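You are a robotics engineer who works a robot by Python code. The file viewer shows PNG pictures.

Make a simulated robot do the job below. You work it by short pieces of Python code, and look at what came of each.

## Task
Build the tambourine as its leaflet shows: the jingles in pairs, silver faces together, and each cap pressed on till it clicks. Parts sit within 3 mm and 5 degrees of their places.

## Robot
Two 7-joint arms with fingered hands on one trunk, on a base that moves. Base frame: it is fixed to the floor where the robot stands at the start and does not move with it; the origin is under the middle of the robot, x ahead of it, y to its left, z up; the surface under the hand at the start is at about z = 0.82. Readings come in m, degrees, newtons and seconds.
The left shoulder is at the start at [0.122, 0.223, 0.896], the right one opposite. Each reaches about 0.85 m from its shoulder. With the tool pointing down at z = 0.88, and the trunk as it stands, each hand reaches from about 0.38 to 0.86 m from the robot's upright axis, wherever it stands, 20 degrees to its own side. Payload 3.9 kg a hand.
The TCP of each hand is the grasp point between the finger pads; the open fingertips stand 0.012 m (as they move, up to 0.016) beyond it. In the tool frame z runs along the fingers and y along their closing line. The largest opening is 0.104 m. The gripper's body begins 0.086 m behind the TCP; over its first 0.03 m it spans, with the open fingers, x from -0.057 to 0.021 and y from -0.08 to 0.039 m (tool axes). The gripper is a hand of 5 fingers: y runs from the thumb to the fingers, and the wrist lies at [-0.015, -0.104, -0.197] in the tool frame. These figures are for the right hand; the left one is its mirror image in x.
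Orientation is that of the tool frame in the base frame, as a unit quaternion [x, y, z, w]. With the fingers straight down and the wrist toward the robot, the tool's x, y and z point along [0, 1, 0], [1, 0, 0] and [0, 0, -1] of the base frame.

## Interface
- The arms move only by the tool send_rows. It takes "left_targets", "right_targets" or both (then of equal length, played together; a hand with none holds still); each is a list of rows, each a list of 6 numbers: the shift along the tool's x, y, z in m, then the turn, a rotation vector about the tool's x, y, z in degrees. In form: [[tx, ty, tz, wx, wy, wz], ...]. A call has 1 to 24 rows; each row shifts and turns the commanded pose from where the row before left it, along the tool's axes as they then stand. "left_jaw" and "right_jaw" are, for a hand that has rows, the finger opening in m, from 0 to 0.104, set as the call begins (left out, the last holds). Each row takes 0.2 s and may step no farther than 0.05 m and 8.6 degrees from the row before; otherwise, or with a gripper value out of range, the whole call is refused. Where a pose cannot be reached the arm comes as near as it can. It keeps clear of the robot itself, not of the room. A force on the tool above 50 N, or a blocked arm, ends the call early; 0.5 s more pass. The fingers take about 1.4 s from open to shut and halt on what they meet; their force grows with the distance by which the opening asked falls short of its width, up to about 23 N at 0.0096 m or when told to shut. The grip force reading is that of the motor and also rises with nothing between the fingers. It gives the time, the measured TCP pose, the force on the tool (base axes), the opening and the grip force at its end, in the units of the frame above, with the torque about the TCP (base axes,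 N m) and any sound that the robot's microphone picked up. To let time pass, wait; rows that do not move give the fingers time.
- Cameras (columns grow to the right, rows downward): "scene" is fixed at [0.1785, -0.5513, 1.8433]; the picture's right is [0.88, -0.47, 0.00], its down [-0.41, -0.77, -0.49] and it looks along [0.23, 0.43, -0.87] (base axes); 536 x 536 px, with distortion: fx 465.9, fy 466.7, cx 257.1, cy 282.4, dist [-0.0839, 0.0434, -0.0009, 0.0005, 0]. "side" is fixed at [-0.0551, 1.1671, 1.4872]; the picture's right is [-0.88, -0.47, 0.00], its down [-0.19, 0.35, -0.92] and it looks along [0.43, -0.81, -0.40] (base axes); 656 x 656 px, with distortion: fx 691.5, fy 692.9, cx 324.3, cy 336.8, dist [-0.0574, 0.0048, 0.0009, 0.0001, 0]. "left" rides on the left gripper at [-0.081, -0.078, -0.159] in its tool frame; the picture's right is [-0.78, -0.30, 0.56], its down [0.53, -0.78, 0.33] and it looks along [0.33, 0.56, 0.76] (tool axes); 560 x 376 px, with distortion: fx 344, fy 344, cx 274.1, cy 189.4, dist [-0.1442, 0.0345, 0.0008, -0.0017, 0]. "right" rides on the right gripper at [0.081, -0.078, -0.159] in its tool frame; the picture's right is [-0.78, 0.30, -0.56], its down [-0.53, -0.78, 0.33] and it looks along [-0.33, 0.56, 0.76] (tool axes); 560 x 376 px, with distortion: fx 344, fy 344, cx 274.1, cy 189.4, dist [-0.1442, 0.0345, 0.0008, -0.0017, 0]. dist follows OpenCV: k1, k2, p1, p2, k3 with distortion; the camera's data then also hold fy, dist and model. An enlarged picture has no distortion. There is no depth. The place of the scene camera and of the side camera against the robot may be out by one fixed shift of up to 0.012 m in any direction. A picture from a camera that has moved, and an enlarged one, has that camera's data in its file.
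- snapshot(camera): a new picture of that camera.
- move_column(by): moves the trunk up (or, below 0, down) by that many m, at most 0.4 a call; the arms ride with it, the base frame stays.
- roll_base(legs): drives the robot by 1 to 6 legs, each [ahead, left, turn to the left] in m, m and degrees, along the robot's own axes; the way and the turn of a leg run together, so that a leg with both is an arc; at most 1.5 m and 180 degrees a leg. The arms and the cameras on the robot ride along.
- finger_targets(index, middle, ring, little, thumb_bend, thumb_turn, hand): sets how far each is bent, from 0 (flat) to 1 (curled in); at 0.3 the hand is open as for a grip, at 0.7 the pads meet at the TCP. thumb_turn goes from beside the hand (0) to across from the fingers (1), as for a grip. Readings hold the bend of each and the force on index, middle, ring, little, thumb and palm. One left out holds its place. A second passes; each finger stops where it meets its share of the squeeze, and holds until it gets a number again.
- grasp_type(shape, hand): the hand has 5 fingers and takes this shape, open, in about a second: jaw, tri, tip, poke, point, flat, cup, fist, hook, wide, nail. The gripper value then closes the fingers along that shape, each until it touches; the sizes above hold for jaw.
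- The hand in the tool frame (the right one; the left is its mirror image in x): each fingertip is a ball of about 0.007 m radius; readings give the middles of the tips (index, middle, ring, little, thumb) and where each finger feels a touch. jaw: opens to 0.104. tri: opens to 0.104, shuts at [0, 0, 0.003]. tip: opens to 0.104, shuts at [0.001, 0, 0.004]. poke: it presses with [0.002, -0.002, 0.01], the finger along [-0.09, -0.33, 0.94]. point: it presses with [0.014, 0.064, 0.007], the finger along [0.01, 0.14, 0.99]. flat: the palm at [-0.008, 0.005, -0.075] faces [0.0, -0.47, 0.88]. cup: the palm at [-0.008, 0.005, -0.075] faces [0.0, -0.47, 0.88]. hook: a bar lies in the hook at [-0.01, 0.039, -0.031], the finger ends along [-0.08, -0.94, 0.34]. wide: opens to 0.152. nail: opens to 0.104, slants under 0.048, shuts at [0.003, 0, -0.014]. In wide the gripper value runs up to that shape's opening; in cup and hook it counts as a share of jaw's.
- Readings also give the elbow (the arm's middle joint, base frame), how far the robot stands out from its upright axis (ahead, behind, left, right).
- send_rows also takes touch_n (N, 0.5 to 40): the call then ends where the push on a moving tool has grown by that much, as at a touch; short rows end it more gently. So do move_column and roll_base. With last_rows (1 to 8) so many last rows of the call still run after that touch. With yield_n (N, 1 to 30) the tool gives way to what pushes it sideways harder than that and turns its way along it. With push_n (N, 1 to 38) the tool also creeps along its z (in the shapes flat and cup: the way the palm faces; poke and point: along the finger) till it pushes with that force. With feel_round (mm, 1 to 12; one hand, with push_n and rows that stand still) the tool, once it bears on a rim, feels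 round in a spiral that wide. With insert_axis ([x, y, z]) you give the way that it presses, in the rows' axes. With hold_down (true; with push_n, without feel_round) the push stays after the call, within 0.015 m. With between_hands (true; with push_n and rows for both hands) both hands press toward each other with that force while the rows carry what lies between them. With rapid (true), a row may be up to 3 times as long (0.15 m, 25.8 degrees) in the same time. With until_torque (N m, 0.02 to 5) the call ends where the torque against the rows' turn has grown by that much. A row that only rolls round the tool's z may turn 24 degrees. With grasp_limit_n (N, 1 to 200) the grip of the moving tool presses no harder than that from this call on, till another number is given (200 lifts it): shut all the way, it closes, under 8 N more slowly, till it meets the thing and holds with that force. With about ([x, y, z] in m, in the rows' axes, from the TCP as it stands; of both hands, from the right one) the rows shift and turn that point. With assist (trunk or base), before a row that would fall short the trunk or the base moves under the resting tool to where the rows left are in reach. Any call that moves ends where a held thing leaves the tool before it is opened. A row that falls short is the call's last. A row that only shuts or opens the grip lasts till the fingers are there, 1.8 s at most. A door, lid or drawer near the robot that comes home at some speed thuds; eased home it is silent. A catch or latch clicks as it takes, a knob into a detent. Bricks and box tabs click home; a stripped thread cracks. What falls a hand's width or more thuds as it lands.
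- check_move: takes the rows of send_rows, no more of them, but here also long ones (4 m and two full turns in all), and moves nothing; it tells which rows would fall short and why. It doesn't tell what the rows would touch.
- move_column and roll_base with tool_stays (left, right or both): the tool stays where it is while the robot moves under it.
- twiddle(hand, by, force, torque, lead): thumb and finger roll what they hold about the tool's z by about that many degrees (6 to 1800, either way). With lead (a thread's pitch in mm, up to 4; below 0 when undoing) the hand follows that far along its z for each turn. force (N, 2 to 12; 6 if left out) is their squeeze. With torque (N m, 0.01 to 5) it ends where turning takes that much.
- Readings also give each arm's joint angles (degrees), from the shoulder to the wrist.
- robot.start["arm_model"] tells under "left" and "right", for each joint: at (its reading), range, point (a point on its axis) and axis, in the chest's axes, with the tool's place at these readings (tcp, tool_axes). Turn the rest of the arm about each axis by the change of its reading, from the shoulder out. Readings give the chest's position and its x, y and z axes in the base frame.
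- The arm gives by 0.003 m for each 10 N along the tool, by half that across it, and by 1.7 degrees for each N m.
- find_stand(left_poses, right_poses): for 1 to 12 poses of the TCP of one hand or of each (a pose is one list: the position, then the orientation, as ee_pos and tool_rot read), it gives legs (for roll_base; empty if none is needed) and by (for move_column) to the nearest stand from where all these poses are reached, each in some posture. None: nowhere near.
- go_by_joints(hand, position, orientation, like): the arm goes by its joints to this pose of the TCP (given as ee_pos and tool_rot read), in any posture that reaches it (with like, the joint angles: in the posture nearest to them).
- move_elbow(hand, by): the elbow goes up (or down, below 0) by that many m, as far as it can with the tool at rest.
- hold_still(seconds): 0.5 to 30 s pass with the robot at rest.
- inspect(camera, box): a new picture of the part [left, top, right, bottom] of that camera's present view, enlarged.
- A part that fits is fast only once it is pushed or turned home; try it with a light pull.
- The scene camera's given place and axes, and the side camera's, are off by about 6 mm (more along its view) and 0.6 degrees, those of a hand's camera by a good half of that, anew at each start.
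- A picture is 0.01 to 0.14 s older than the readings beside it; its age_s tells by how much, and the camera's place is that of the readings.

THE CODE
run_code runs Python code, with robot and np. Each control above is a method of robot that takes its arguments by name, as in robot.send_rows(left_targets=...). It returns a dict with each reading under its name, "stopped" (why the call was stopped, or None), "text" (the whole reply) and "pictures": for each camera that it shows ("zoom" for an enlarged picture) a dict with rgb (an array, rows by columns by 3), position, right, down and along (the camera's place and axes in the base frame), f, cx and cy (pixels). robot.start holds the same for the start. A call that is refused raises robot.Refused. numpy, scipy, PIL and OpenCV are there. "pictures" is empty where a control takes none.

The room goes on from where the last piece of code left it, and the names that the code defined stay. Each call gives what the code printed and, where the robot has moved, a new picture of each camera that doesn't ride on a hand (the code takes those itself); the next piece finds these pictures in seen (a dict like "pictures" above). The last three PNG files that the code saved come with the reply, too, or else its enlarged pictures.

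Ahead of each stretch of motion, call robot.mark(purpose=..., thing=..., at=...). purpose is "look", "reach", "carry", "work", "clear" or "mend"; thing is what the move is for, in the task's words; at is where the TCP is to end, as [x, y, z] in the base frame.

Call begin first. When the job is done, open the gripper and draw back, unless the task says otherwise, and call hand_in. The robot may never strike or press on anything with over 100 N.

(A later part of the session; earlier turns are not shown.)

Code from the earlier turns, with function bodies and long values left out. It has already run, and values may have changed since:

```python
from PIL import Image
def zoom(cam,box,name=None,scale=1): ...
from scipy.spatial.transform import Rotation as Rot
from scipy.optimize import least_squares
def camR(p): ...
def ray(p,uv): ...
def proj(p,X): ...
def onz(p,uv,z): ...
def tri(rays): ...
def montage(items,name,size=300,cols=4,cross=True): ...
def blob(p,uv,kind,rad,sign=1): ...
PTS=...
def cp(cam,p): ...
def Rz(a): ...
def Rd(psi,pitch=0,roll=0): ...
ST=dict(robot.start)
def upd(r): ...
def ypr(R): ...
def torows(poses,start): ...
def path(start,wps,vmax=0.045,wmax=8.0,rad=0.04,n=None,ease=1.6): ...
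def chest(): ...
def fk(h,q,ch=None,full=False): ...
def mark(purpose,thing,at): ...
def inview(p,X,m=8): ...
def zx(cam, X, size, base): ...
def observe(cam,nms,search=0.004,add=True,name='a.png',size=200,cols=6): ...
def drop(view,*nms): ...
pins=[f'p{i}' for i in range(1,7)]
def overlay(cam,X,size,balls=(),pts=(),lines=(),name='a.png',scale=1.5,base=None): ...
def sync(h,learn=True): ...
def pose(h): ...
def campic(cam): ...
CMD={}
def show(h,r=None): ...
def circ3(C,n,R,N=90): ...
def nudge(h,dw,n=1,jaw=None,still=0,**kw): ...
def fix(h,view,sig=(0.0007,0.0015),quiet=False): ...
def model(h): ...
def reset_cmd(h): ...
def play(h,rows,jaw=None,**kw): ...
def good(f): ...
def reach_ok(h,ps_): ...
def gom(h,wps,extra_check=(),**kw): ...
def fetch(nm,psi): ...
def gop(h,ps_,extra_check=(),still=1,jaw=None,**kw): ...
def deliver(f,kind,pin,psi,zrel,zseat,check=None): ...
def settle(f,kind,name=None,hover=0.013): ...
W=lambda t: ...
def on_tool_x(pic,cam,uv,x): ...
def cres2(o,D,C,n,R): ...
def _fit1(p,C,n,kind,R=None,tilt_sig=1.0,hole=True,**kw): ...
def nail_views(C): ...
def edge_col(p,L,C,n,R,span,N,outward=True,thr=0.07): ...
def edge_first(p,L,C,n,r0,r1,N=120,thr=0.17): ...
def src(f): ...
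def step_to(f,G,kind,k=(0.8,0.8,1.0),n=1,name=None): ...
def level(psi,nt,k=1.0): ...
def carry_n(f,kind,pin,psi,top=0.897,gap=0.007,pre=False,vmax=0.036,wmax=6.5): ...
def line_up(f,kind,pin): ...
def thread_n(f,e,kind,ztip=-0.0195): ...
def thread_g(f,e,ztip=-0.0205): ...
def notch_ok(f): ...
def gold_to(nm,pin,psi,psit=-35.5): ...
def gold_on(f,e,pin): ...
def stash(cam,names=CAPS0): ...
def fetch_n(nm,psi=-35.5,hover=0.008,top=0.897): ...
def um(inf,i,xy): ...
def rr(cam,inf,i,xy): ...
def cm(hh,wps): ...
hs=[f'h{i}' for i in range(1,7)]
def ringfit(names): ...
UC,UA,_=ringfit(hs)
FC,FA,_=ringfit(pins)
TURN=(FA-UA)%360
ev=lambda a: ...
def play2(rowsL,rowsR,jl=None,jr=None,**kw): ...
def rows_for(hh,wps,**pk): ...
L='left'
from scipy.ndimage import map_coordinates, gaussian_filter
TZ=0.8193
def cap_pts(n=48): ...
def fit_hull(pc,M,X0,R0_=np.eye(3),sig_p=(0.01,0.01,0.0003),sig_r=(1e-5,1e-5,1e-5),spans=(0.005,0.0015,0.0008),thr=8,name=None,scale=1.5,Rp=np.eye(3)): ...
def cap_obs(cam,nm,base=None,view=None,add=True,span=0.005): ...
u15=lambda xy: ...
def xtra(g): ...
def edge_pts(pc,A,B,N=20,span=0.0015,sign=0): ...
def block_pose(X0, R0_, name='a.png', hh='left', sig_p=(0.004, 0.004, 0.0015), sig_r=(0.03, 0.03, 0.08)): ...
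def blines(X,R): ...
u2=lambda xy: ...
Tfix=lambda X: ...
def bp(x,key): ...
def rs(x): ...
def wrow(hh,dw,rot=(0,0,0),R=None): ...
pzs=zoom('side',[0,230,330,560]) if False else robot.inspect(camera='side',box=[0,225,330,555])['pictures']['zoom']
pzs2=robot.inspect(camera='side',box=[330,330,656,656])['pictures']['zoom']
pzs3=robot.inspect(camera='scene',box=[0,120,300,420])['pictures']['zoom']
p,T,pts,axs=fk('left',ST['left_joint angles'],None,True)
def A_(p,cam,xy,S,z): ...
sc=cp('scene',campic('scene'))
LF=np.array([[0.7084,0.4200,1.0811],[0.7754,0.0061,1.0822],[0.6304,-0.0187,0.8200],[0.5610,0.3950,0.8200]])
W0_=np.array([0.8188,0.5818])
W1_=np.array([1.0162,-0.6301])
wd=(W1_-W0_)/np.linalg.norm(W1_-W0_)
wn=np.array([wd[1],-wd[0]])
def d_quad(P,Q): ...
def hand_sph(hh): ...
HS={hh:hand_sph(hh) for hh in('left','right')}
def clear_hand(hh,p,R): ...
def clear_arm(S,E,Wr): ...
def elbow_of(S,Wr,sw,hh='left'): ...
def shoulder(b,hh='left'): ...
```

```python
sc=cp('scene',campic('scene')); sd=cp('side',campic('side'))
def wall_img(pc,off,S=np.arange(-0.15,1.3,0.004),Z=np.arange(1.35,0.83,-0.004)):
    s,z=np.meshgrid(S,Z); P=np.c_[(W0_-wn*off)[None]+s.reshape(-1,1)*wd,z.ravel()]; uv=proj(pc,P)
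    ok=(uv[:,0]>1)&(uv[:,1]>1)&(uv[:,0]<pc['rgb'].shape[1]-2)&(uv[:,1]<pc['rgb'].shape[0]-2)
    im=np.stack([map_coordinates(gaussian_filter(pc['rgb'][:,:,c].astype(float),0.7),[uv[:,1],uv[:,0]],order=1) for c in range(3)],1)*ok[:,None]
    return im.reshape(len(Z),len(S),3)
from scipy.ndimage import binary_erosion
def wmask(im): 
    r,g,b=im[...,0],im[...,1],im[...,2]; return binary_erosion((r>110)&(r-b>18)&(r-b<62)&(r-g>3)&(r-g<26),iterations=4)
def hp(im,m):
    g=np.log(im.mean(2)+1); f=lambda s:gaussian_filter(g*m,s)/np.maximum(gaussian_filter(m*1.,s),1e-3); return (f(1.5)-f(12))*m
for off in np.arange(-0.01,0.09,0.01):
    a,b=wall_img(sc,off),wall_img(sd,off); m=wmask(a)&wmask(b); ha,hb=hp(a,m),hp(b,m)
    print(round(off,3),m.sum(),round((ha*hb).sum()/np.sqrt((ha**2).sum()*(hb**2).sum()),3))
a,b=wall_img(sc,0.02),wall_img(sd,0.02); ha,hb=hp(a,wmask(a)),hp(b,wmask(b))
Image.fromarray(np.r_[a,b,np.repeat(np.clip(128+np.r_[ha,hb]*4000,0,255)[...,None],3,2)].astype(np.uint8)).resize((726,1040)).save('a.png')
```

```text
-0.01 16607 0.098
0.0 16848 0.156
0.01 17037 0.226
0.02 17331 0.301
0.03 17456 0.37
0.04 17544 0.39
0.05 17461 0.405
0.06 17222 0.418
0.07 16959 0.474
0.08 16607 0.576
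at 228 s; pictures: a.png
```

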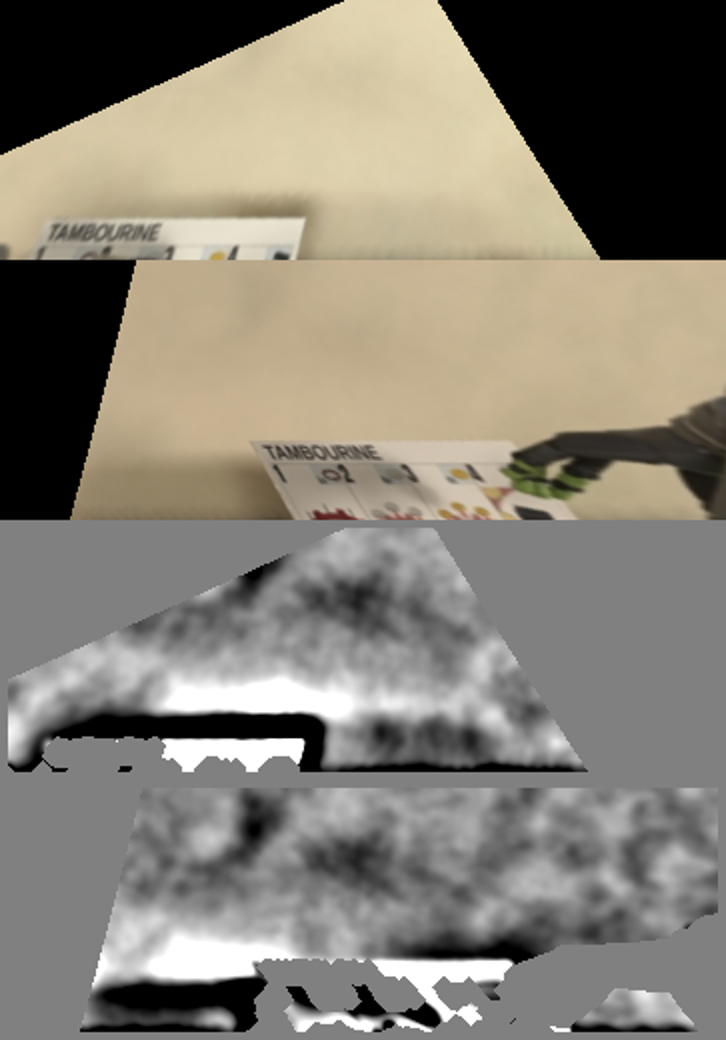

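```python
for off in np.arange(0.0,0.05,0.005):
    Z=np.arange(1.35,1.06,-0.004); a,b=wall_img(sc,off,Z=Z),wall_img(sd,off,Z=Z); m=wmask(a)&wmask(b)
    hq=lambda im:(lambda g:(lambda f:(f(1.2)-f(6))*m)(lambda s:gaussian_filter(g*m,s)/np.maximum(gaussian_filter(m*1.,s),1e-3)))(np.log(im.mean(2)+1))
    ha,hb=hq(a),hq(b); print(round(off,3),m.sum(),round((ha*hb).sum()/np.sqrt((ha**2).sum()*(hb**2).sum()),3))
```

```text
0.0 9135 0.279
0.005 9011 0.397
0.01 8887 0.603
0.015 8766 0.845
0.02 8641 0.939
0.025 8521 0.777
0.03 8398 0.535
0.035 8279 0.361
0.04 8150 0.268
0.045 8030 0.217
at 228 s; pictures: none, as the robot has not moved
```

```python
W0_=W0_-wn*0.019; W1_=W1_-wn*0.019
def eval_grasp(nm,ps,pit,ro,b,z=0.8325):
    R=Rd(ps,pit,ro); g=np.r_[PTS[nm][:2],z]; c=clear_hand('left',g,R); Wr=g+R@[0.015,-0.104,-0.197]; S=shoulder(b); d=np.linalg.norm(Wr-S)
    if d>0.615: return None
    ca=min(clear_arm(S,elbow_of(S,Wr,sw),Wr) for sw in(-35,0,35))
    E=elbow_of(S,Wr,0); fa=(Wr-E)/np.linalg.norm(Wr-E); ha=R@np.array([0,0.6,0.8])
    return min(c[0],c[1],ca),c[0],c[1],ca,d,np.degrees(np.arccos(fa@ha))
for b in([0.08,0,0],[0.12,0.05,0],[0.13,0.10,0],[0.13,0.12,-10],[0.14,0.12,-20],[0.10,0.12,-25],[0.17,0.08,0]):
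    b=np.array(b,float); print('base',b,'shoulder',shoulder(b).round(3),'leg',np.linalg.norm(b[:2]-[0.25,0.44]).round(3))
    for nm in('c6','c5'):
        res=[]
        for ps in range(-100,61,10):
            for pit in(-6,0,6):
                for ro in(-24,-12,-6,0,6,12):
                    e=eval_grasp(nm,ps,pit,ro,b)
                    if e: res.append((e,ps,pit,ro))
        res.sort(key=lambda t:-t[0][0])
        for t in res[:2]+[t for t in res if abs(t[3])<=12][:1]+[t for t in res if t[2]==0 and t[3]==0][:1]: print('   ',nm,t[1:],np.round(t[0],3))
```

```text
base [0.08 0.   0.  ] shoulder [0.103 0.222 1.153] leg 0.472
    c6 (20, -6, -24) [-0.011 -0.011  0.023 -0.001  0.613 29.425]
    c6 (30, 0, -24) [-0.027 -0.027  0.022 -0.017  0.613 33.845]
    c6 (10, -6, -6) [-0.045 -0.045  0.021 -0.035  0.614 34.206]
    c5 (60, 6, -24) [ 0.01   0.01   0.048  0.02   0.609 42.014]
    c5 (50, 0, -24) [ 0.009  0.009  0.045  0.029  0.602 35.684]
    c5 (30, -6, -6) [ 0.003  0.003  0.035  0.013  0.607 36.74 ]
base [0.12 0.05 0.  ] shoulder [0.143 0.272 1.153] leg 0.411
    c6 (10, 6, -24) [ 0.009  0.01   0.009  0.027  0.609 45.701]
    c6 (20, 6, -24) [ 0.003  0.003  0.012  0.013  0.592 40.602]
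    c6 (0, 6, -12) [ 0.001  0.002  0.001  0.002  0.613 49.368]
    c6 (-20, 0, 0) [-0.02  -0.02  -0.001 -0.     0.602 44.887]
    c5 (10, 0, -24) [ 0.029  0.03   0.029  0.111  0.605 42.548]
    c5 (20, 6, -24) [ 0.026  0.027  0.026  0.099  0.602 43.885]
    c5 (-40, -6, 12) [ 0.025  0.043  0.025  0.098  0.602 45.811]
    c5 (20, 0, 0) [ 0.007  0.007  0.027  0.017  0.572 46.558]
base [0.13 0.1  0.  ] shoulder [0.153 0.322 1.153] leg 0.361
    c6 (10, 6, -24) [ 0.009  0.01   0.009  0.033  0.584 41.709]
    c6 (-60, -6, 12) [ 0.003  0.003  0.017  0.043  0.603 51.437]
    c6 (-60, -6, 12) [ 0.003  0.003  0.017  0.043  0.603 51.437]
    c6 (-20, 0, 0) [-0.02  -0.02  -0.001  0.003  0.579 42.575]
    c5 (-60, -6, 12) [ 0.03   0.094  0.03   0.125  0.61  58.847]
    c5 (10, 0, -24) [ 0.029  0.03   0.029  0.114  0.573 37.054]
    c5 (-60, -6, 12) [ 0.03   0.094  0.03   0.125  0.61  58.847]
    c5 (-30, 0, 0) [ 0.011  0.027  0.011  0.1    0.595 49.806]
base [  0.13   0.12 -10.  ] shoulder [0.191 0.335 1.153] leg 0.342
    c6 (-90, 6, 12) [ 0.028  0.041  0.029  0.028  0.608 70.653]
    c6 (-80, -6, 12) [ 0.026  0.054  0.026  0.062  0.605 66.057]
    c6 (-90, 6, 12) [ 0.028  0.041  0.029  0.028  0.608 70.653]
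    c6 (-60, 0, 0) [ 0.001  0.003  0.001  0.044  0.603 62.563]
    c5 (-90, 6, 12) [ 0.043  0.105  0.043  0.104  0.611 75.895]
    c5 (-80, -6, 12) [ 0.039  0.117  0.039  0.134  0.614 74.4  ]
    c5 (-90, 6, 12) [ 0.043  0.105  0.043  0.104  0.611 75.895]
    c5 (-60, 0, 0) [ 0.015  0.089  0.015  0.119  0.608 68.746]
base [  0.14   0.12 -20.  ] shoulder [0.238 0.321 1.153] leg 0.338
    c6 (-90, 6, 12) [ 0.029  0.041  0.029  0.036  0.569 66.37 ]
    c6 (-80, -6, 12) [ 0.026  0.054  0.026  0.069  0.568 61.166]
    c6 (-90, 6, 12) [ 0.029  0.041  0.029  0.036  0.569 66.37 ]
    c6 (-70, 0, 0) [ 0.006  0.024  0.006  0.051  0.582 66.497]
    c5 (-90, 6, 12) [ 0.043  0.105  0.043  0.111  0.576 72.124]
    c5 (-80, -6, 12) [ 0.039  0.117  0.039  0.141  0.581 69.731]
    c5 (-90, 6, 12) [ 0.043  0.105  0.043  0.111  0.576 72.124]
    c5 (-70, 0, 0) [ 0.02   0.108  0.02   0.122  0.592 73.379]
base [  0.1    0.12 -25.  ] shoulder [0.215 0.311 1.153] leg 0.353
    c6 (-90, 6, 12) [ 0.029  0.041  0.029  0.03   0.593 69.564]
    c6 (-80, -6, 12) [ 0.026  0.054  0.026  0.062  0.592 65.239]
    c6 (-90, 6, 12) [ 0.029  0.041  0.029  0.03   0.593 69.564]
    c6 (-70, 0, 0) [ 0.006  0.024  0.006  0.043  0.606 70.678]
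    c5 (-90, 6, 12) [ 0.043  0.105  0.043  0.104  0.6   75.473]
    c5 (-80, -6, 12) [ 0.039  0.117  0.039  0.133  0.605 74.217]
    c5 (-90, 6, 12) [ 0.043  0.105  0.043  0.104  0.6   75.473]
    c5 (-60, 0, 0) [ 0.015  0.089  0.015  0.119  0.598 68.59 ]
base [0.17 0.08 0.  ] shoulder [0.193 0.302 1.153] leg 0.369
    c6 (-80, -6, 12) [ 0.026  0.054  0.026  0.054  0.615 70.678]
    c6 (-80, 0, 12) [ 0.026  0.036  0.026  0.039  0.607 67.494]
    c6 (-80, -6, 12) [ 0.026  0.054  0.026  0.054  0.615 70.678]
    c6 (-60, 0, 0) [ 0.001  0.003  0.001  0.037  0.611 66.046]
    c5 (-80, 6, 12) [ 0.039  0.102  0.039  0.098  0.608 71.555]
    c5 (-70, -6, 12) [ 0.034  0.114  0.034  0.129  0.606 67.501]
    c5 (-80, 6, 12) [ 0.039  0.102  0.039  0.098  0.608 71.555]
    c5 (-50, 0, 0) [ 0.012  0.069  0.012  0.112  0.604 63.625]
at 228 s; pictures: none, as the robot has not moved
```

```python
p=model(L); tgt=np.array([0.37,0.135,0.915])
mark('clear','grip block',tgt)
ps_=path((p,CMD[L][1]),[(np.r_[p[:2],0.91],Rd(10)),(tgt,Rd(-30))],vmax=0.04,wmax=8,rad=0.025,ease=2.2)
print(reach_ok(L,ps_))
r=play(L,[[0.]*6],jaw=0.034)
r=gop(L,ps_,still=0); print(ST['left_joint angles'])
for dx in(0.06,0.07,0.08,0.10):
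  for al in(118,124,130):
    ps=al-180; sh=np.array([-dx,0,0]); g=np.r_[UC+0.1*ev(al),0.831]+sh; q=np.r_[FC+0.1*ev(al+TURN),0.859]+sh
    ps_=path((model('right'),CMD['right'][1]),[(g+[0,0,0.05],Rd(ps)),(g,Rd(ps,-3)),(g+[0,0,0.08],None),(q+[0,0,0.05],Rd(ps+TURN,3)),(q,None)],n=22)
    print(dx,al,robot.check_move(right_targets=torows(ps_,(model('right'),CMD['right'][1])))['text'].split('\n')[0][:170])
```

```text
True
[233.2] left [0.3688 0.1357 0.914 ] ypr [-30.04  -0.23  -0.15] F [0.7, -0.5, 0.3] w 0.0327 g 0.0 ff [0.0, 0.1, 0.0, 0.1, 0.0, 0.1] stop None {}
    true-cmd mm [-1.17  0.68 -1.  ] deg [-0.24 -0.12 -0.04]
    rows 10 err mm [-0.5 -0.4 -1.9]
[93.4, 58.4, -101.3, 138.1, 49.7, -60.8, 60.8]
0.06 118 right hand would fall short: row 3, 4, 19, 20, 21 (row 3: the arm is stretched; short by 0.006 m and 1.0 degrees; the last pose is in reach with the trunk moved by 0.05 m
0.06 124 right hand would fall short: row 4, 20 (row 4: the arm is stretched; short by 0.006 m and 0.0 degrees; another posture of the arm reaches the last pose; with assist the r
0.06 130 every row is in reach
0.07 118 right hand would fall short: row 4, 19, 20, 21 (row 4: joint 4 at its end (1 is at the shoulder); short by 0.022 m and 2.0 degrees; the last pose is in reach with the tru
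0.07 124 right hand would fall short: row 20 (row 20: joint 4 at its end (1 is at the shoulder); short by 0.022 m and 6.0 degrees; the last pose is in reach with the trunk moved b
0.07 130 every row is in reach
0.08 118 right hand would fall short: row 19, 20 (row 19: joint 4 at its end (1 is at the shoulder); short by 0.024 m and 5.0 degrees; the last pose is in reach with the trunk mov
0.08 124 right hand would fall short: row 19, 20 (row 19: joint 4 at its end (1 is at the shoulder); short by 0.016 m and 3.0 degrees; the last pose is in reach with the trunk mov
0.08 130 right hand would fall short: row 20 (row 20: joint 4 at its end (1 is at the shoulder); short by 0.018 m and 5.0 degrees; another posture of the arm reaches the last pose
0.1 118 right hand would fall short: row 18, 19, 20 (row 18: joint 4 at its end (1 is at the shoulder); short by 0.018 m and 4.0 degrees; the last pose is in reach with the trunk
0.1 124 right hand would fall short: row 18, 19, 20 (row 18: joint 4 at its end (1 is at the shoulder); short by 0.014 m and 3.0 degrees; the last pose is in reach with the trunk
0.1 130 right hand would fall short: row 19, 20 (row 19: joint 4 at its end (1 is at the shoulder); short by 0.029 m and 6.0 degrees; the last pose is in reach with the trunk mov
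at 233 s; pictures: scene, side
```

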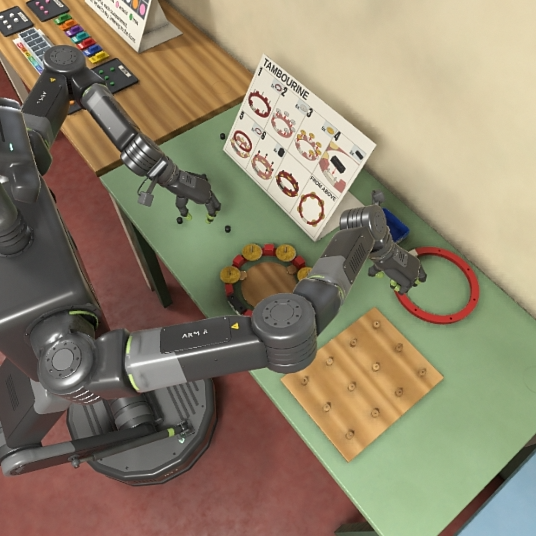

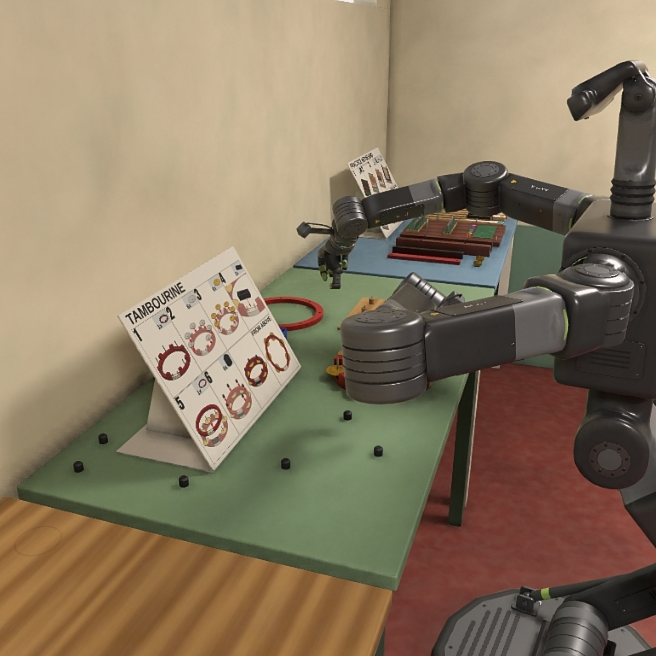

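```python
def rel(b,p,R):
    Q=Rz(-b[2]); return Q@(np.array(p)-np.r_[b[:2],0]),Q@R
def ring_test(b,al,mx=0.0):
    ps=al-180; g=np.r_[UC+0.1*ev(al),0.831]; q=np.r_[FC+0.1*ev(al+TURN),0.859]
    wp=[(g+[0,0,0.05],Rd(ps)),(g+np.r_[mx*ev(5),0],Rd(ps,-3)),(g+[0,0,0.07],Rd(ps,-3)),(q+[-mx,0,0.045],Rd(ps+TURN+mx*500,3)),(q,Rd(ps+TURN,3))]
    ps_=path((model('right'),CMD['right'][1]),[rel(b,*w) for w in wp],n=23,rad=0.005)
    return robot.check_move(right_targets=torows(ps_,(model('right'),CMD['right'][1])))['text'].split('\n')[0][:130]
for b in([0,0,10],[0,0,13],[0,0,16],[0.015,0,10]):
    for al in(132,138,144): print(b,al,ring_test(np.array(b,float),al,0.015))
```

```text
[0, 0, 10] 132 right hand would fall short: row 4, 5 (row 4: joint 4 at its end (1 is at the shoulder); short by 0.009 m and 1.0 degrees; another
[0, 0, 10] 138 every row is in reach
[0, 0, 10] 144 right hand would fall short: row 21 (row 21: joint 3, 7 at its end (1 is at the shoulder); short by 0.012 m and 4.0 degrees; anoth
[0, 0, 13] 132 every row is in reach
[0, 0, 13] 138 every row is in reach
[0, 0, 13] 144 right hand would fall short: row 21 (row 21: joint 3, 7 at its end (1 is at the shoulder); short by 0.012 m and 4.0 degrees; anoth
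[0, 0, 16] 132 every row is in reach
[0, 0, 16] 138 every row is in reach
[0, 0, 16] 144 right hand would fall short: row 21 (row 21: joint 3, 7 at its end (1 is at the shoulder); short by 0.018 m and 5.0 degrees; anoth
[0.015, 0, 10] 132 every row is in reach
[0.015, 0, 10] 138 every row is in reach
[0.015, 0, 10] 144 right hand would fall short: row 21 (row 21: joint 3, 7 at its end (1 is at the shoulder); short by 0.007 m and 2.0 degrees; anoth
at 233 s; pictures: scene, side
```

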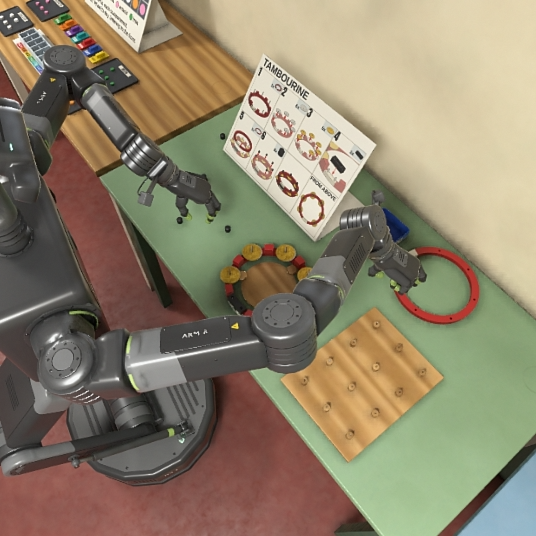

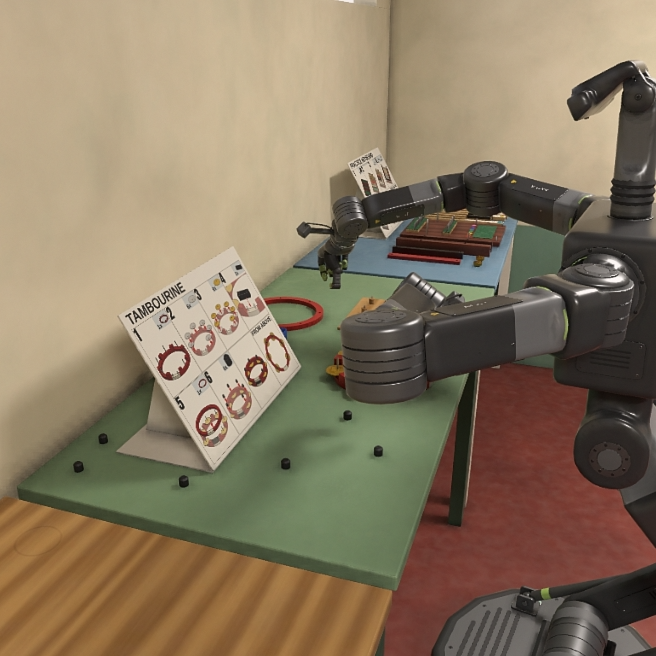

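```python
UC,UA,_=ringfit(hs); FC,FA,_=ringfit(pins); TURN=(FA-UA)%360
AL=134.; psiU=AL-180; gU=np.r_[UC+0.1*ev(AL),0.8315]
mark('reach','upper ring',gU)
r=upd(robot.roll_base(legs=[[0,0,13]],tool_stays='right')); print(r['stopped'],ST['robot x, y, heading'],ST['chest position'])
upd(robot.grasp_type(shape='tri',hand='right'))
for hh in('left','right'): sync(hh); reset_cmd(hh); print(hh,CMD[hh][0],ypr(CMD[hh][1]),ST[hh+'_joint angles'])
h='right'
gom(h,[(gU+[0,0,0.055],Rd(psiU)),(gU+[0,0,0.022],Rd(psiU))],extra_check=[(gU,Rd(psiU))],vmax=0.03,wmax=8,rad=0.03,ease=2,still=1,jaw=0.032)
vU,o=observe(h,hs,search=0.004,name='b.png'); pf,Rf=fix(h,vU)
print('true - plan',((pf-gU)*1000).round(1),ypr(Rf),ST['right_fingertips'])
b=robot.snapshot(camera='right')['pictures']['right']; Image.fromarray(b['rgb']).resize((1120,752),Image.LANCZOS).save('a.png')
```

```text
None [-0.0004, 0.003, 12.7] [-0.0131, -0.0033, 1.1568]
left [0.3302 0.2126 0.9145] [-17.22  -0.27  -0.05] [93.4, 58.3, -101.3, 138.0, 49.7, -60.7, 60.7]
right [ 0.6786 -0.2527  0.9298] [-44.76  -0.44   0.14] [105.2, 44.8, -115.6, 77.1, -116.1, 76.3, -83.9]
[240.0] right [ 0.7653 -0.2035  0.854 ] ypr [-45.71  -0.03  -0.14] F [0.0, -0.7, 1.0] w 0.0332 g 0.1 ff [0.0, 0.0, 0.0, 0.0, 0.0, 0.0] stop None {}
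    true-cmd mm [ 1.6  -0.49  0.53] deg [-0.11  0.08  0.29]
    rows 8 err mm [ 0.8 -0.7  1.2]
right25 h1:[0.73 0.86] h2:[ -3.04 -10.9 ] h3:[-4.64  2.65] h4:[-5.06 10.43] h5:[0.61 1.1 ] h6:[0.52 1.  ]
   fix mm [ 0.1 -0.9 -1.1] deg [-0.01 -0.14  0.12] res [ 0.8  1.4 51.4  0.2  6.  32.6 26.8 31.   0.5  1.9  0.1  0.1]
true - plan [ 1.  -1.6 22.1] [-45.64  -0.18   0.  ] [[0.0085, 0.0234, 0.0034], [-0.0092, 0.0226, 0.0043], [-0.0259, -0.0065, -0.055], [-0.036, -0.0079, -0.0613], [0.0006, -0.0242, 0.0029]]
at 240 s; pictures: scene, side, b.png, a.png
```

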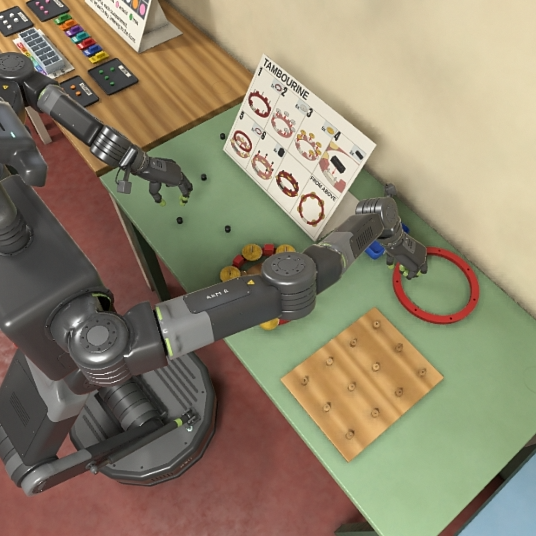

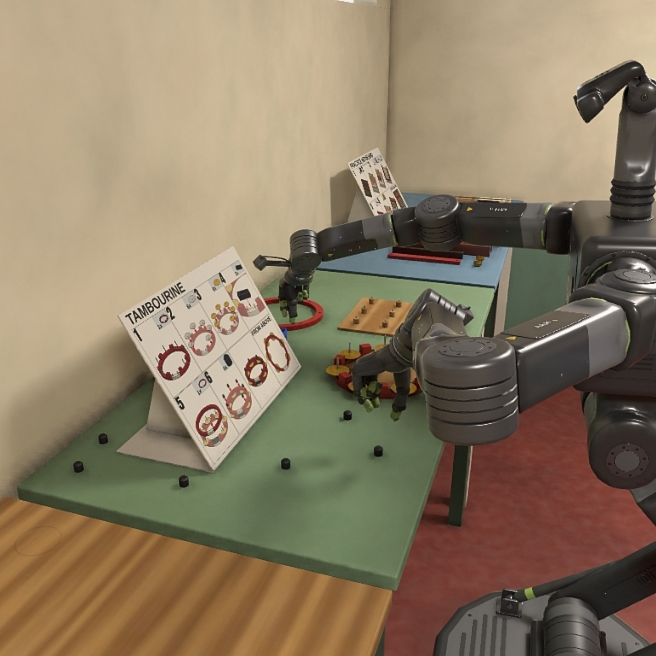

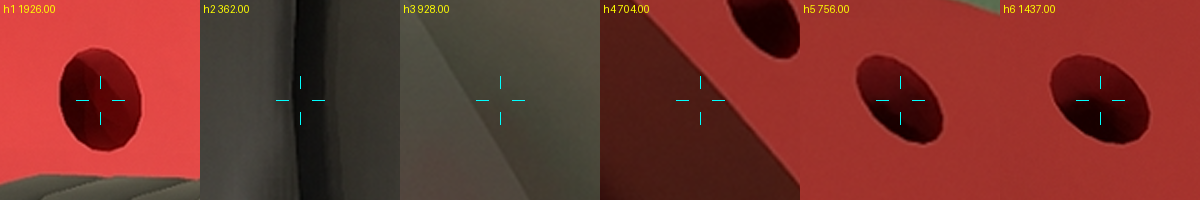

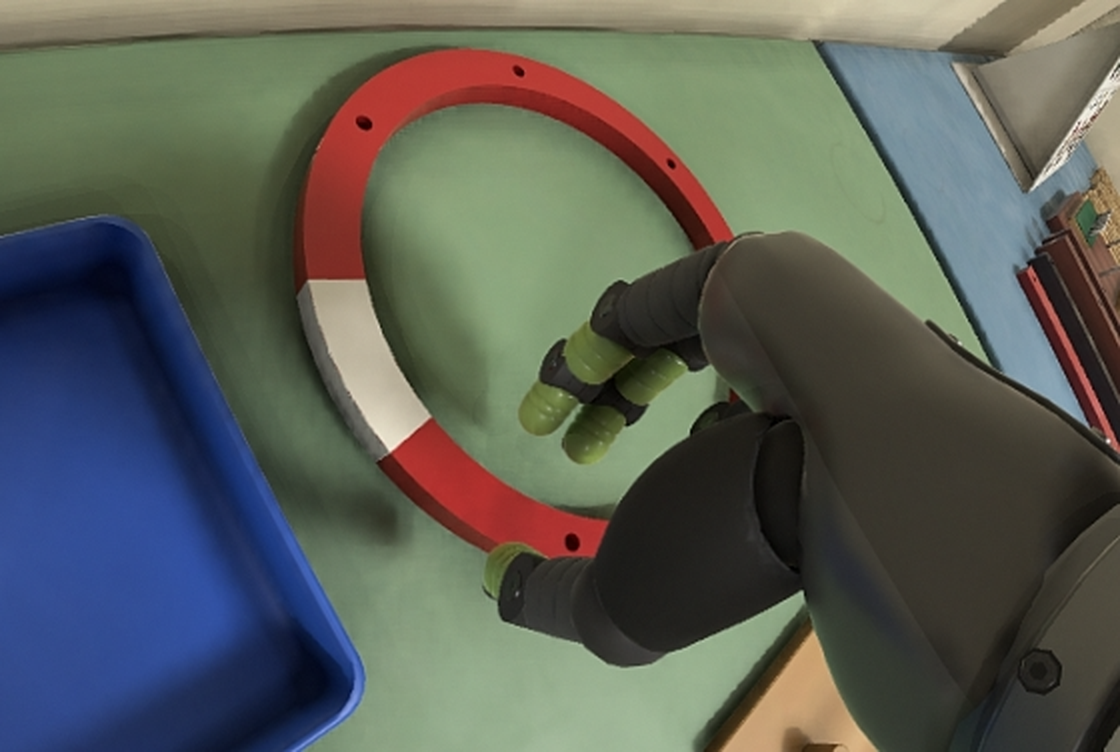

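```python
drop(vU,'h2','h3','h4'); pf,Rf=fix(h,vU); e=pf-gU; print((e*1000).round(1)); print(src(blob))
rows=[wrow(h,[-0.7*e[0],-0.7*e[1],-0.005],[0,0,-0.3])]+[wrow(h,[0,0,-0.005])]*2+[wrow(h,[0,0,-0.002])]*4+[wrow(h,[0,0,-0.001])]*2
r=play(h,rows,touch_n=2.5); show(h,r)
```

```text
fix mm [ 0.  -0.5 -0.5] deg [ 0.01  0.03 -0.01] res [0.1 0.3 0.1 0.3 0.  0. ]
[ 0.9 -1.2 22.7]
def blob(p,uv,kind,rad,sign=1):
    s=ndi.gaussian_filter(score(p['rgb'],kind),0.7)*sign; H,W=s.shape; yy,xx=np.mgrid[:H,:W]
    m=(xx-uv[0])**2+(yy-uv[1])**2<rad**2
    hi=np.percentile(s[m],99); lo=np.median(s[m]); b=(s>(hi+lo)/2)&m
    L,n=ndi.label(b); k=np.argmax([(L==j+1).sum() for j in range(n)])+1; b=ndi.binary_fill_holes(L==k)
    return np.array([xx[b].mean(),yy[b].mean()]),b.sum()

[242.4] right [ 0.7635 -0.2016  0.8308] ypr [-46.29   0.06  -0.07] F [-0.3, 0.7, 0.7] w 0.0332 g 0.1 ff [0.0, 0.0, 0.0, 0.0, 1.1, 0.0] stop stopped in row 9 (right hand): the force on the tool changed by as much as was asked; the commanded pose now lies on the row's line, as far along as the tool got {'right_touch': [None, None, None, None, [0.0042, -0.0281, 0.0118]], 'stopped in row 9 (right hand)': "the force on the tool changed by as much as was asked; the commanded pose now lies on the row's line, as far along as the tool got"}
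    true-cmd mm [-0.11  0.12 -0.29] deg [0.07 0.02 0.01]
at 242 s; pictures: scene, side
```

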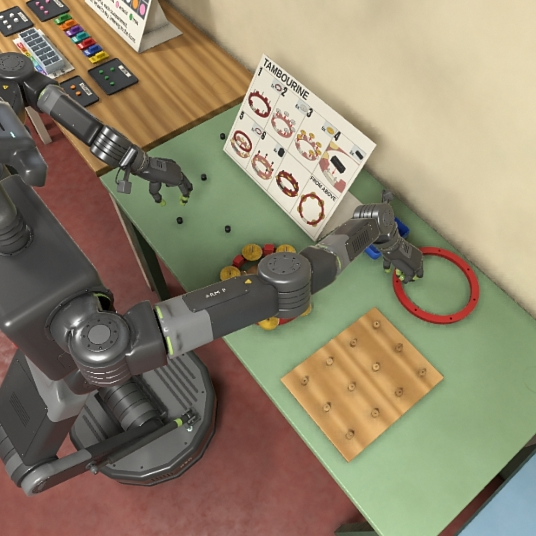

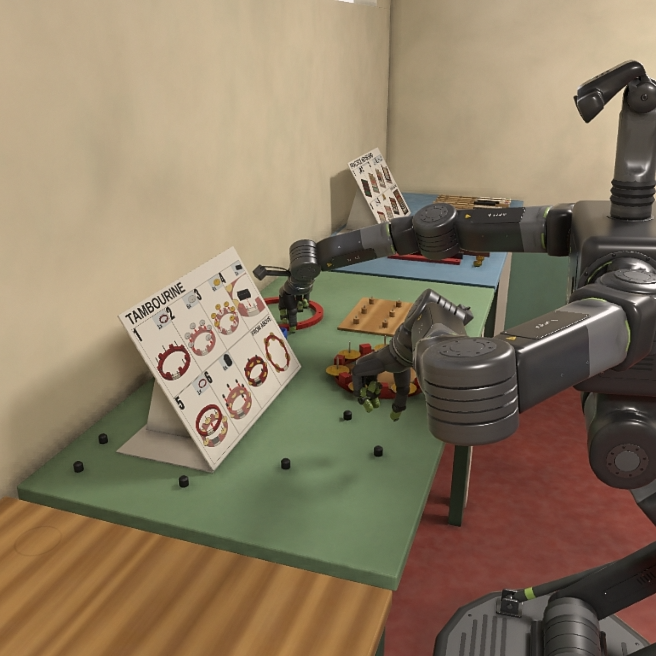

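```python
HM={f'h{i}':np.array([0.1*np.cos(2*np.pi*i/7),0.1*np.sin(2*np.pi*i/7),0]) for i in range(1,7)}
def hole_uv(p,pc,X,n,search=0.004,rh=0.0032):
    # centre of a dark hole in the red ring: match the projected disc, then fit its outline
    g=gaussian_filter(p['rgb'][:,:,0].astype(float),0.7); c3=proj(pc,circ3(X,n,rh,36)[:-1]); u0=proj(pc,X)[0]; k=p['f']/((X-pc['position'])@camR(pc)[:,2]); d=c3-u0
    S=np.arange(-search*k,search*k+1,1.0); gx,gy=np.meshgrid(S,S); C=u0+np.c_[gx.ravel(),gy.ravel()]
    sm=lambda f:map_coordinates(g,[C[:,1,None]+f*d[:,1],C[:,0,None]+f*d[:,0]],order=1,mode='nearest')
    sc_=np.percentile(np.log(sm(1.3)+5)-np.log(sm(0.7)+5),20,axis=1); j=sc_.argmax(); c=C[j]
    if sc_[j]<0.15: return None,sc_[j]
    for it in range(2):
        fs=np.linspace(0.55,1.45,61); pr=map_coordinates(g,[c[1]+d[:,1,None]*fs,c[0]+d[:,0,None]*fs],order=1,mode='nearest'); j2=np.gradient(pr,axis=1).argmax(1); E=c+d*fs[j2][:,None]
        A=np.linalg.lstsq(np.c_[np.cos(np.linspace(0,2*np.pi,37)[:-1]),np.sin(np.linspace(0,2*np.pi,37)[:-1])],d,rcond=None)[0]; Ai=np.linalg.inv(A)
        s=least_squares(lambda x:(np.linalg.norm((E-x[:2])@Ai,axis=1)-x[2])/0.03,np.r_[c,1.0],loss='cauchy'); c=s.x[:2]
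    return c,sc_[j]
def ring_pose(X0,R0_,use=('h1','h4','h5','h6'),search=0.004,name='b.png',hh='right',quiet=False):
    base=campic(hh); b=cp(hh,base); ob=[]; items=[]
    for nm in use:
        X=X0+R0_@HM[nm]
        if not inview(b,X): continue
        p=zx(hh,X,0.012,base); pc=cp(hh,p); uv,q=hole_uv(p,pc,X,R0_[:,2],search); k=p['f']/((X-pc['position'])@camR(pc)[:,2])
        items.append((f'{nm} {q:.2f}',p,uv if uv is not None else proj(pc,X)[0],0.008*k))
        if uv is not None: ob.append((nm,pc,uv,k))
    if name: montage(items,name,200,6)
    def rs(x):
        R=Rot.from_rotvec(x[3:]).as_matrix()@R0_
        return np.concatenate([(proj(pc,X0+x[:3]+R@HM[nm])[0]-uv)/k/0.00006 for nm,pc,uv,k in ob]+[x[:3]/0.01,x[3:]/0.1])
    s=least_squares(rs,np.zeros(6),x_scale=0.001); x=s.x; X=X0+x[:3]; R=Rot.from_rotvec(x[3:]).as_matrix()@R0_; tp,tR=pose(hh)
    o=dict(X=X,R=R,Xt=(X-tp)@tR,Rt=tR.T@R,n=len(ob)); nt=o['Rt'][:,2]
    if not quiet: print('   ring',X.round(4),'white',round(np.degrees(np.arctan2(R[1,0],R[0,0])),2),'up',np.degrees(R[:2,2]).round(2),'| tool mm',(o['Xt']*1000).round(1),'side/droop',np.degrees(nt[:2]).round(2),'n',len(ob),'res',np.abs(s.fun[:-6]).max().round(1))
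    return o
def ring_held(o,**kw):
    tp,tR=pose('right'); return ring_pose(tp+tR@o['Xt'],tR@o['Rt'],**kw)
orr=ring_pose(np.r_[UC,PTS['h1'][2]],Rz(UA),name=None)
r=play(h,[[0.]*6],jaw=0.0,grasp_limit_n=200); show(h,r); print(ST['right_fingertips'])
orr=ring_held(orr,search=0.007)
b=robot.snapshot(camera='right')['pictures']['right']; Image.fromarray(b['rgb']).resize((1120,752),Image.LANCZOS).save('a.png')
```

```text
ring [ 0.8334 -0.2746  0.8301] white 97.95 up [-0.15  0.01] | tool mm [  0.1 101.1   0.6] side/droop [-0.18 -0.17] n 3 res 0.0
[243.8] right [ 0.7634 -0.2017  0.8307] ypr [-46.3    0.04  -0.09] F [-0.7, 1.0, 0.6] w 0.0155 g 23.1 ff [7.8, 8.0, 0.0, 0.0, 17.4, 0.1] stop None {'right_touch': [[0.0087, 0.0093, 0.004], [-0.0082, 0.0089, 0.0031], None, None, [0.0011, -0.0095, 0.0029]]}
    true-cmd mm [-0.14 -0.06 -0.43] deg [ 0.04  0.02 -0.  ]
[[0.0081, 0.012, 0.0031], [-0.0082, 0.0132, 0.0032], [-0.025, -0.0071, -0.0575], [-0.0355, -0.0079, -0.063], [0.0002, -0.0151, 0.0029]]
   ring [ 0.8326 -0.2737  0.8298] white 97.87 up [-0.12 -0.  ] | tool mm [ 0.3 99.9  0.8] side/droop [-0.18 -0.12] n 3 res 0.0
at 244 s; pictures: scene, side, b.png, a.png
```

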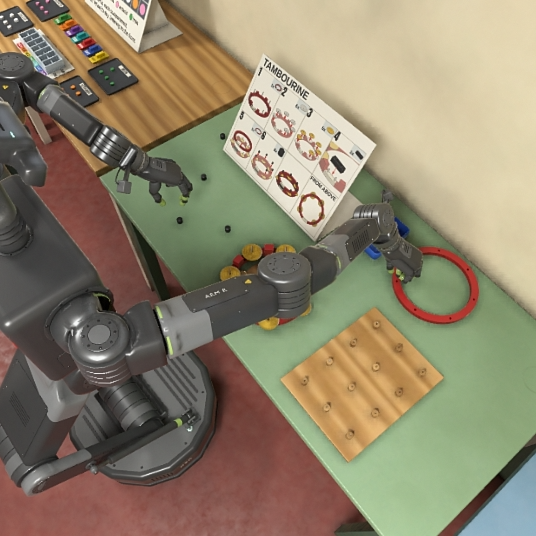

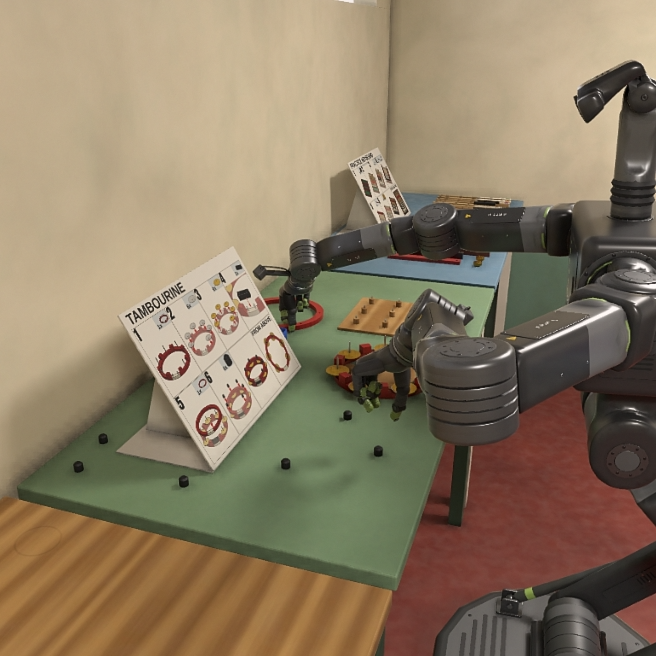

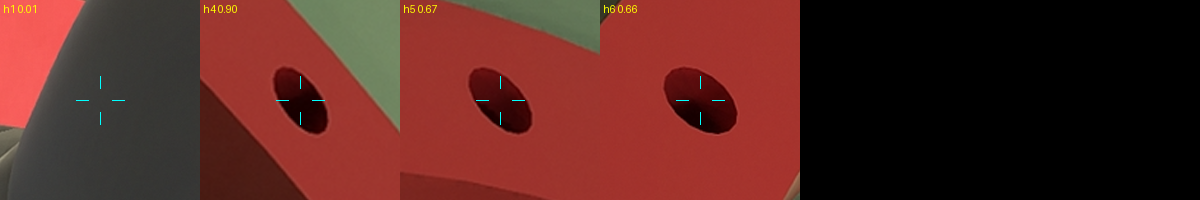

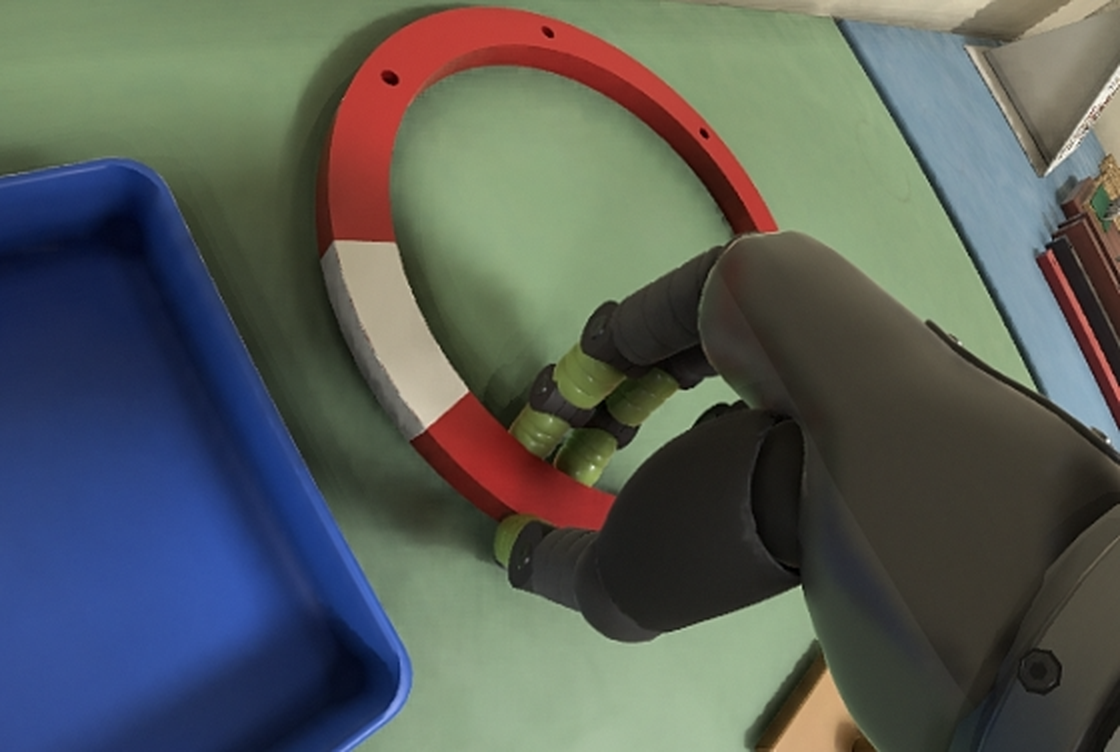

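```python
gP=np.r_[FC+0.1*ev(AL+TURN),0.859]
mark('carry','upper ring',gP)
r=nudge(h,[0,0,0.008],n=3,still=2); show(h,r); print(ST['right_mean force'],ST['right_ft_torque'],ST['right_fingertips'])
orr=ring_held(orr,search=0.009,use=('h4','h5','h6'))
overlay('side',orr['X'],0.03,name='a.png',scale=1.3)
```

```text
[245.2] right [ 0.764  -0.2017  0.8388] ypr [-46.22  -0.    -0.08] F [-0.4, -0.4, -0.5] w 0.0136 g 22.3 ff [9.8, 10.7, 0.0, 0.1, 20.7, 0.0] stop None {'right_touch': [[0.0089, 0.0088, 0.003], [-0.0089, 0.0094, 0.0023], None, None, [0.0007, -0.0092, 0.0031]]}
    true-cmd mm [ 0.43 -0.03 -0.29] deg [ 0.02 -0.02  0.08]
[-0.23, 0.04, -0.59] [0.03, 0.03, 0.05] [[0.0078, 0.0134, 0.0044], [-0.0093, 0.0136, 0.0039], [-0.0261, -0.0056, -0.066], [-0.0369, -0.0052, -0.0698], [0.0004, -0.0138, 0.0022]]
   ring [ 0.8337 -0.2746  0.8342] white 97.71 up [ 1.43 -1.48] | tool mm [ -0.1 100.8   4.6] side/droop [-0.07  2.06] n 3 res 0.0
at 245 s; pictures: scene, side, b.png, a.png
```

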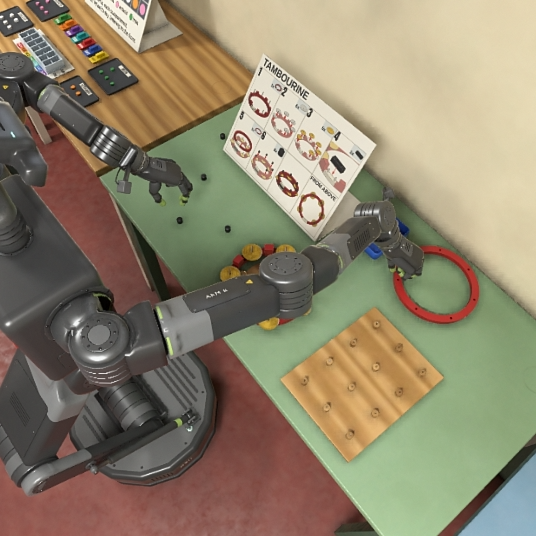

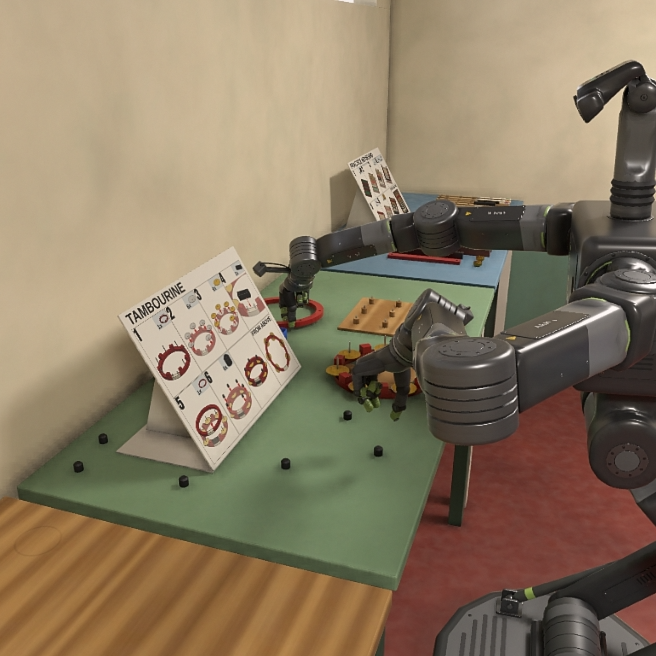

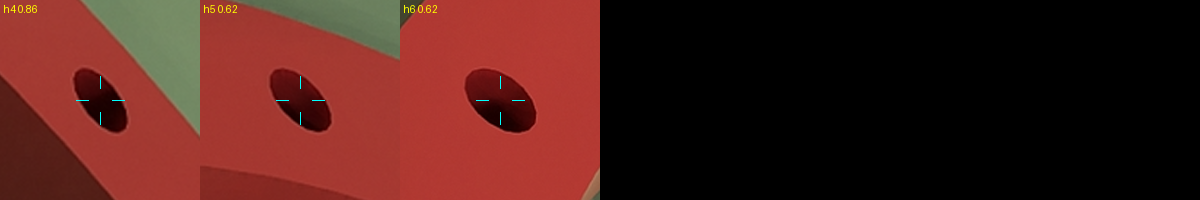

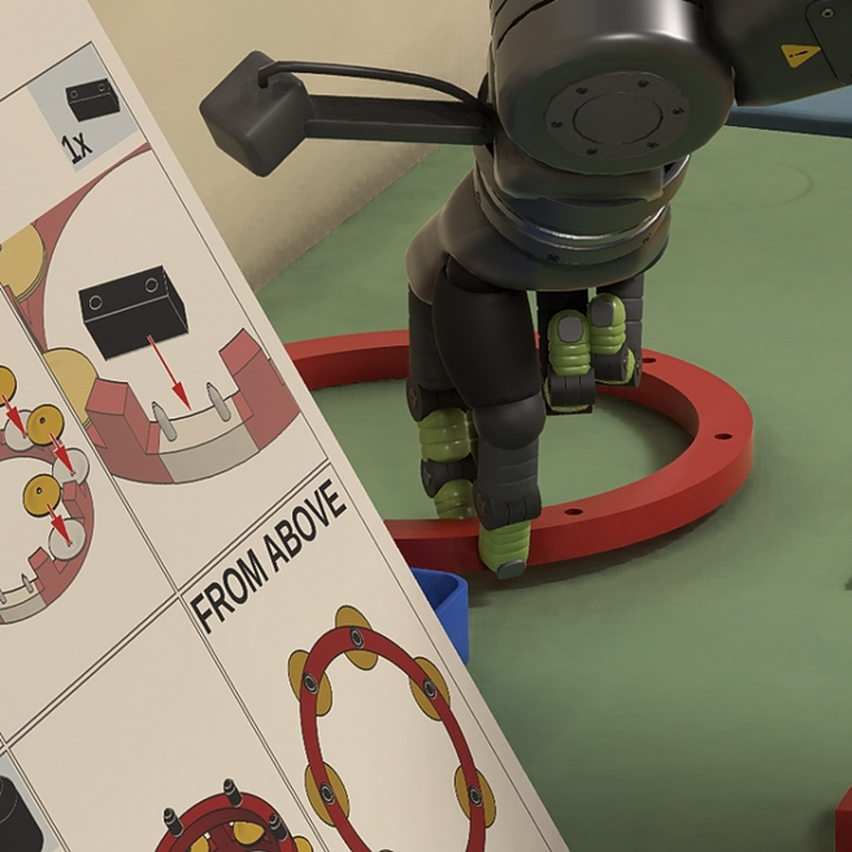

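```python
rows=[[0,0,-0.001,-1.0,0,0]]*4+[[0.]*6]*3
r=play(h,rows); show(h,r); print(ST['right_mean force'],ST['right_ft_torque'],ST['right_fingertips'])
tp,tR=pose(h)
def far_z(o): return (o['X']+o['R']@np.r_[0.109*ev(AL-UA+180),-0.012])[2]-TZ
for dd in(0,2,4):
    Q=Rot.from_rotvec([np.radians(dd),0,0]).as_matrix(); o2=ring_pose(tp+tR@Q@orr['Xt'],tR@Q@orr['Rt'],use=('h4','h5','h6'),search=0.006)
    if o2['n']==3: orr=o2; break
print('far side over table mm',far_z(orr)*1000)
overlay('side',orr['X'],0.03,name='a.png',scale=1.3)
```

```text
[246.7] right [ 0.7626 -0.2012  0.8445] ypr [-46.2   -4.07   0.17] F [-0.5, -0.1, -0.6] w 0.0136 g 22.8 ff [10.2, 10.3, 0.1, 0.1, 21.0, 0.1] stop None {'right_touch': [[0.0084, 0.0081, 0.0033], [-0.0091, 0.0102, 0.0027], None, None, [-0.0005, -0.0091, 0.0034]]}
    true-cmd mm [-0.91  0.38  1.35] deg [ 0.14 -0.25  0.11]
[-0.27, 0.09, -0.93] [0.05, 0.08, 0.04] [[0.0081, 0.0136, 0.0038], [-0.0093, 0.0136, 0.0039], [-0.0261, -0.0056, -0.066], [-0.0373, -0.0049, -0.071], [0.0004, -0.0138, 0.0022]]
   ring [ 0.8321 -0.2741  0.8447] white 97.73 up [-0.68 -0.03] | tool mm [ -0.3 100.5   6.9] side/droop [-0.34  3.62] n 3 res 0.0
far side over table mm 14.228692424390621
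at 247 s; pictures: scene, side, b.png, a.png
```

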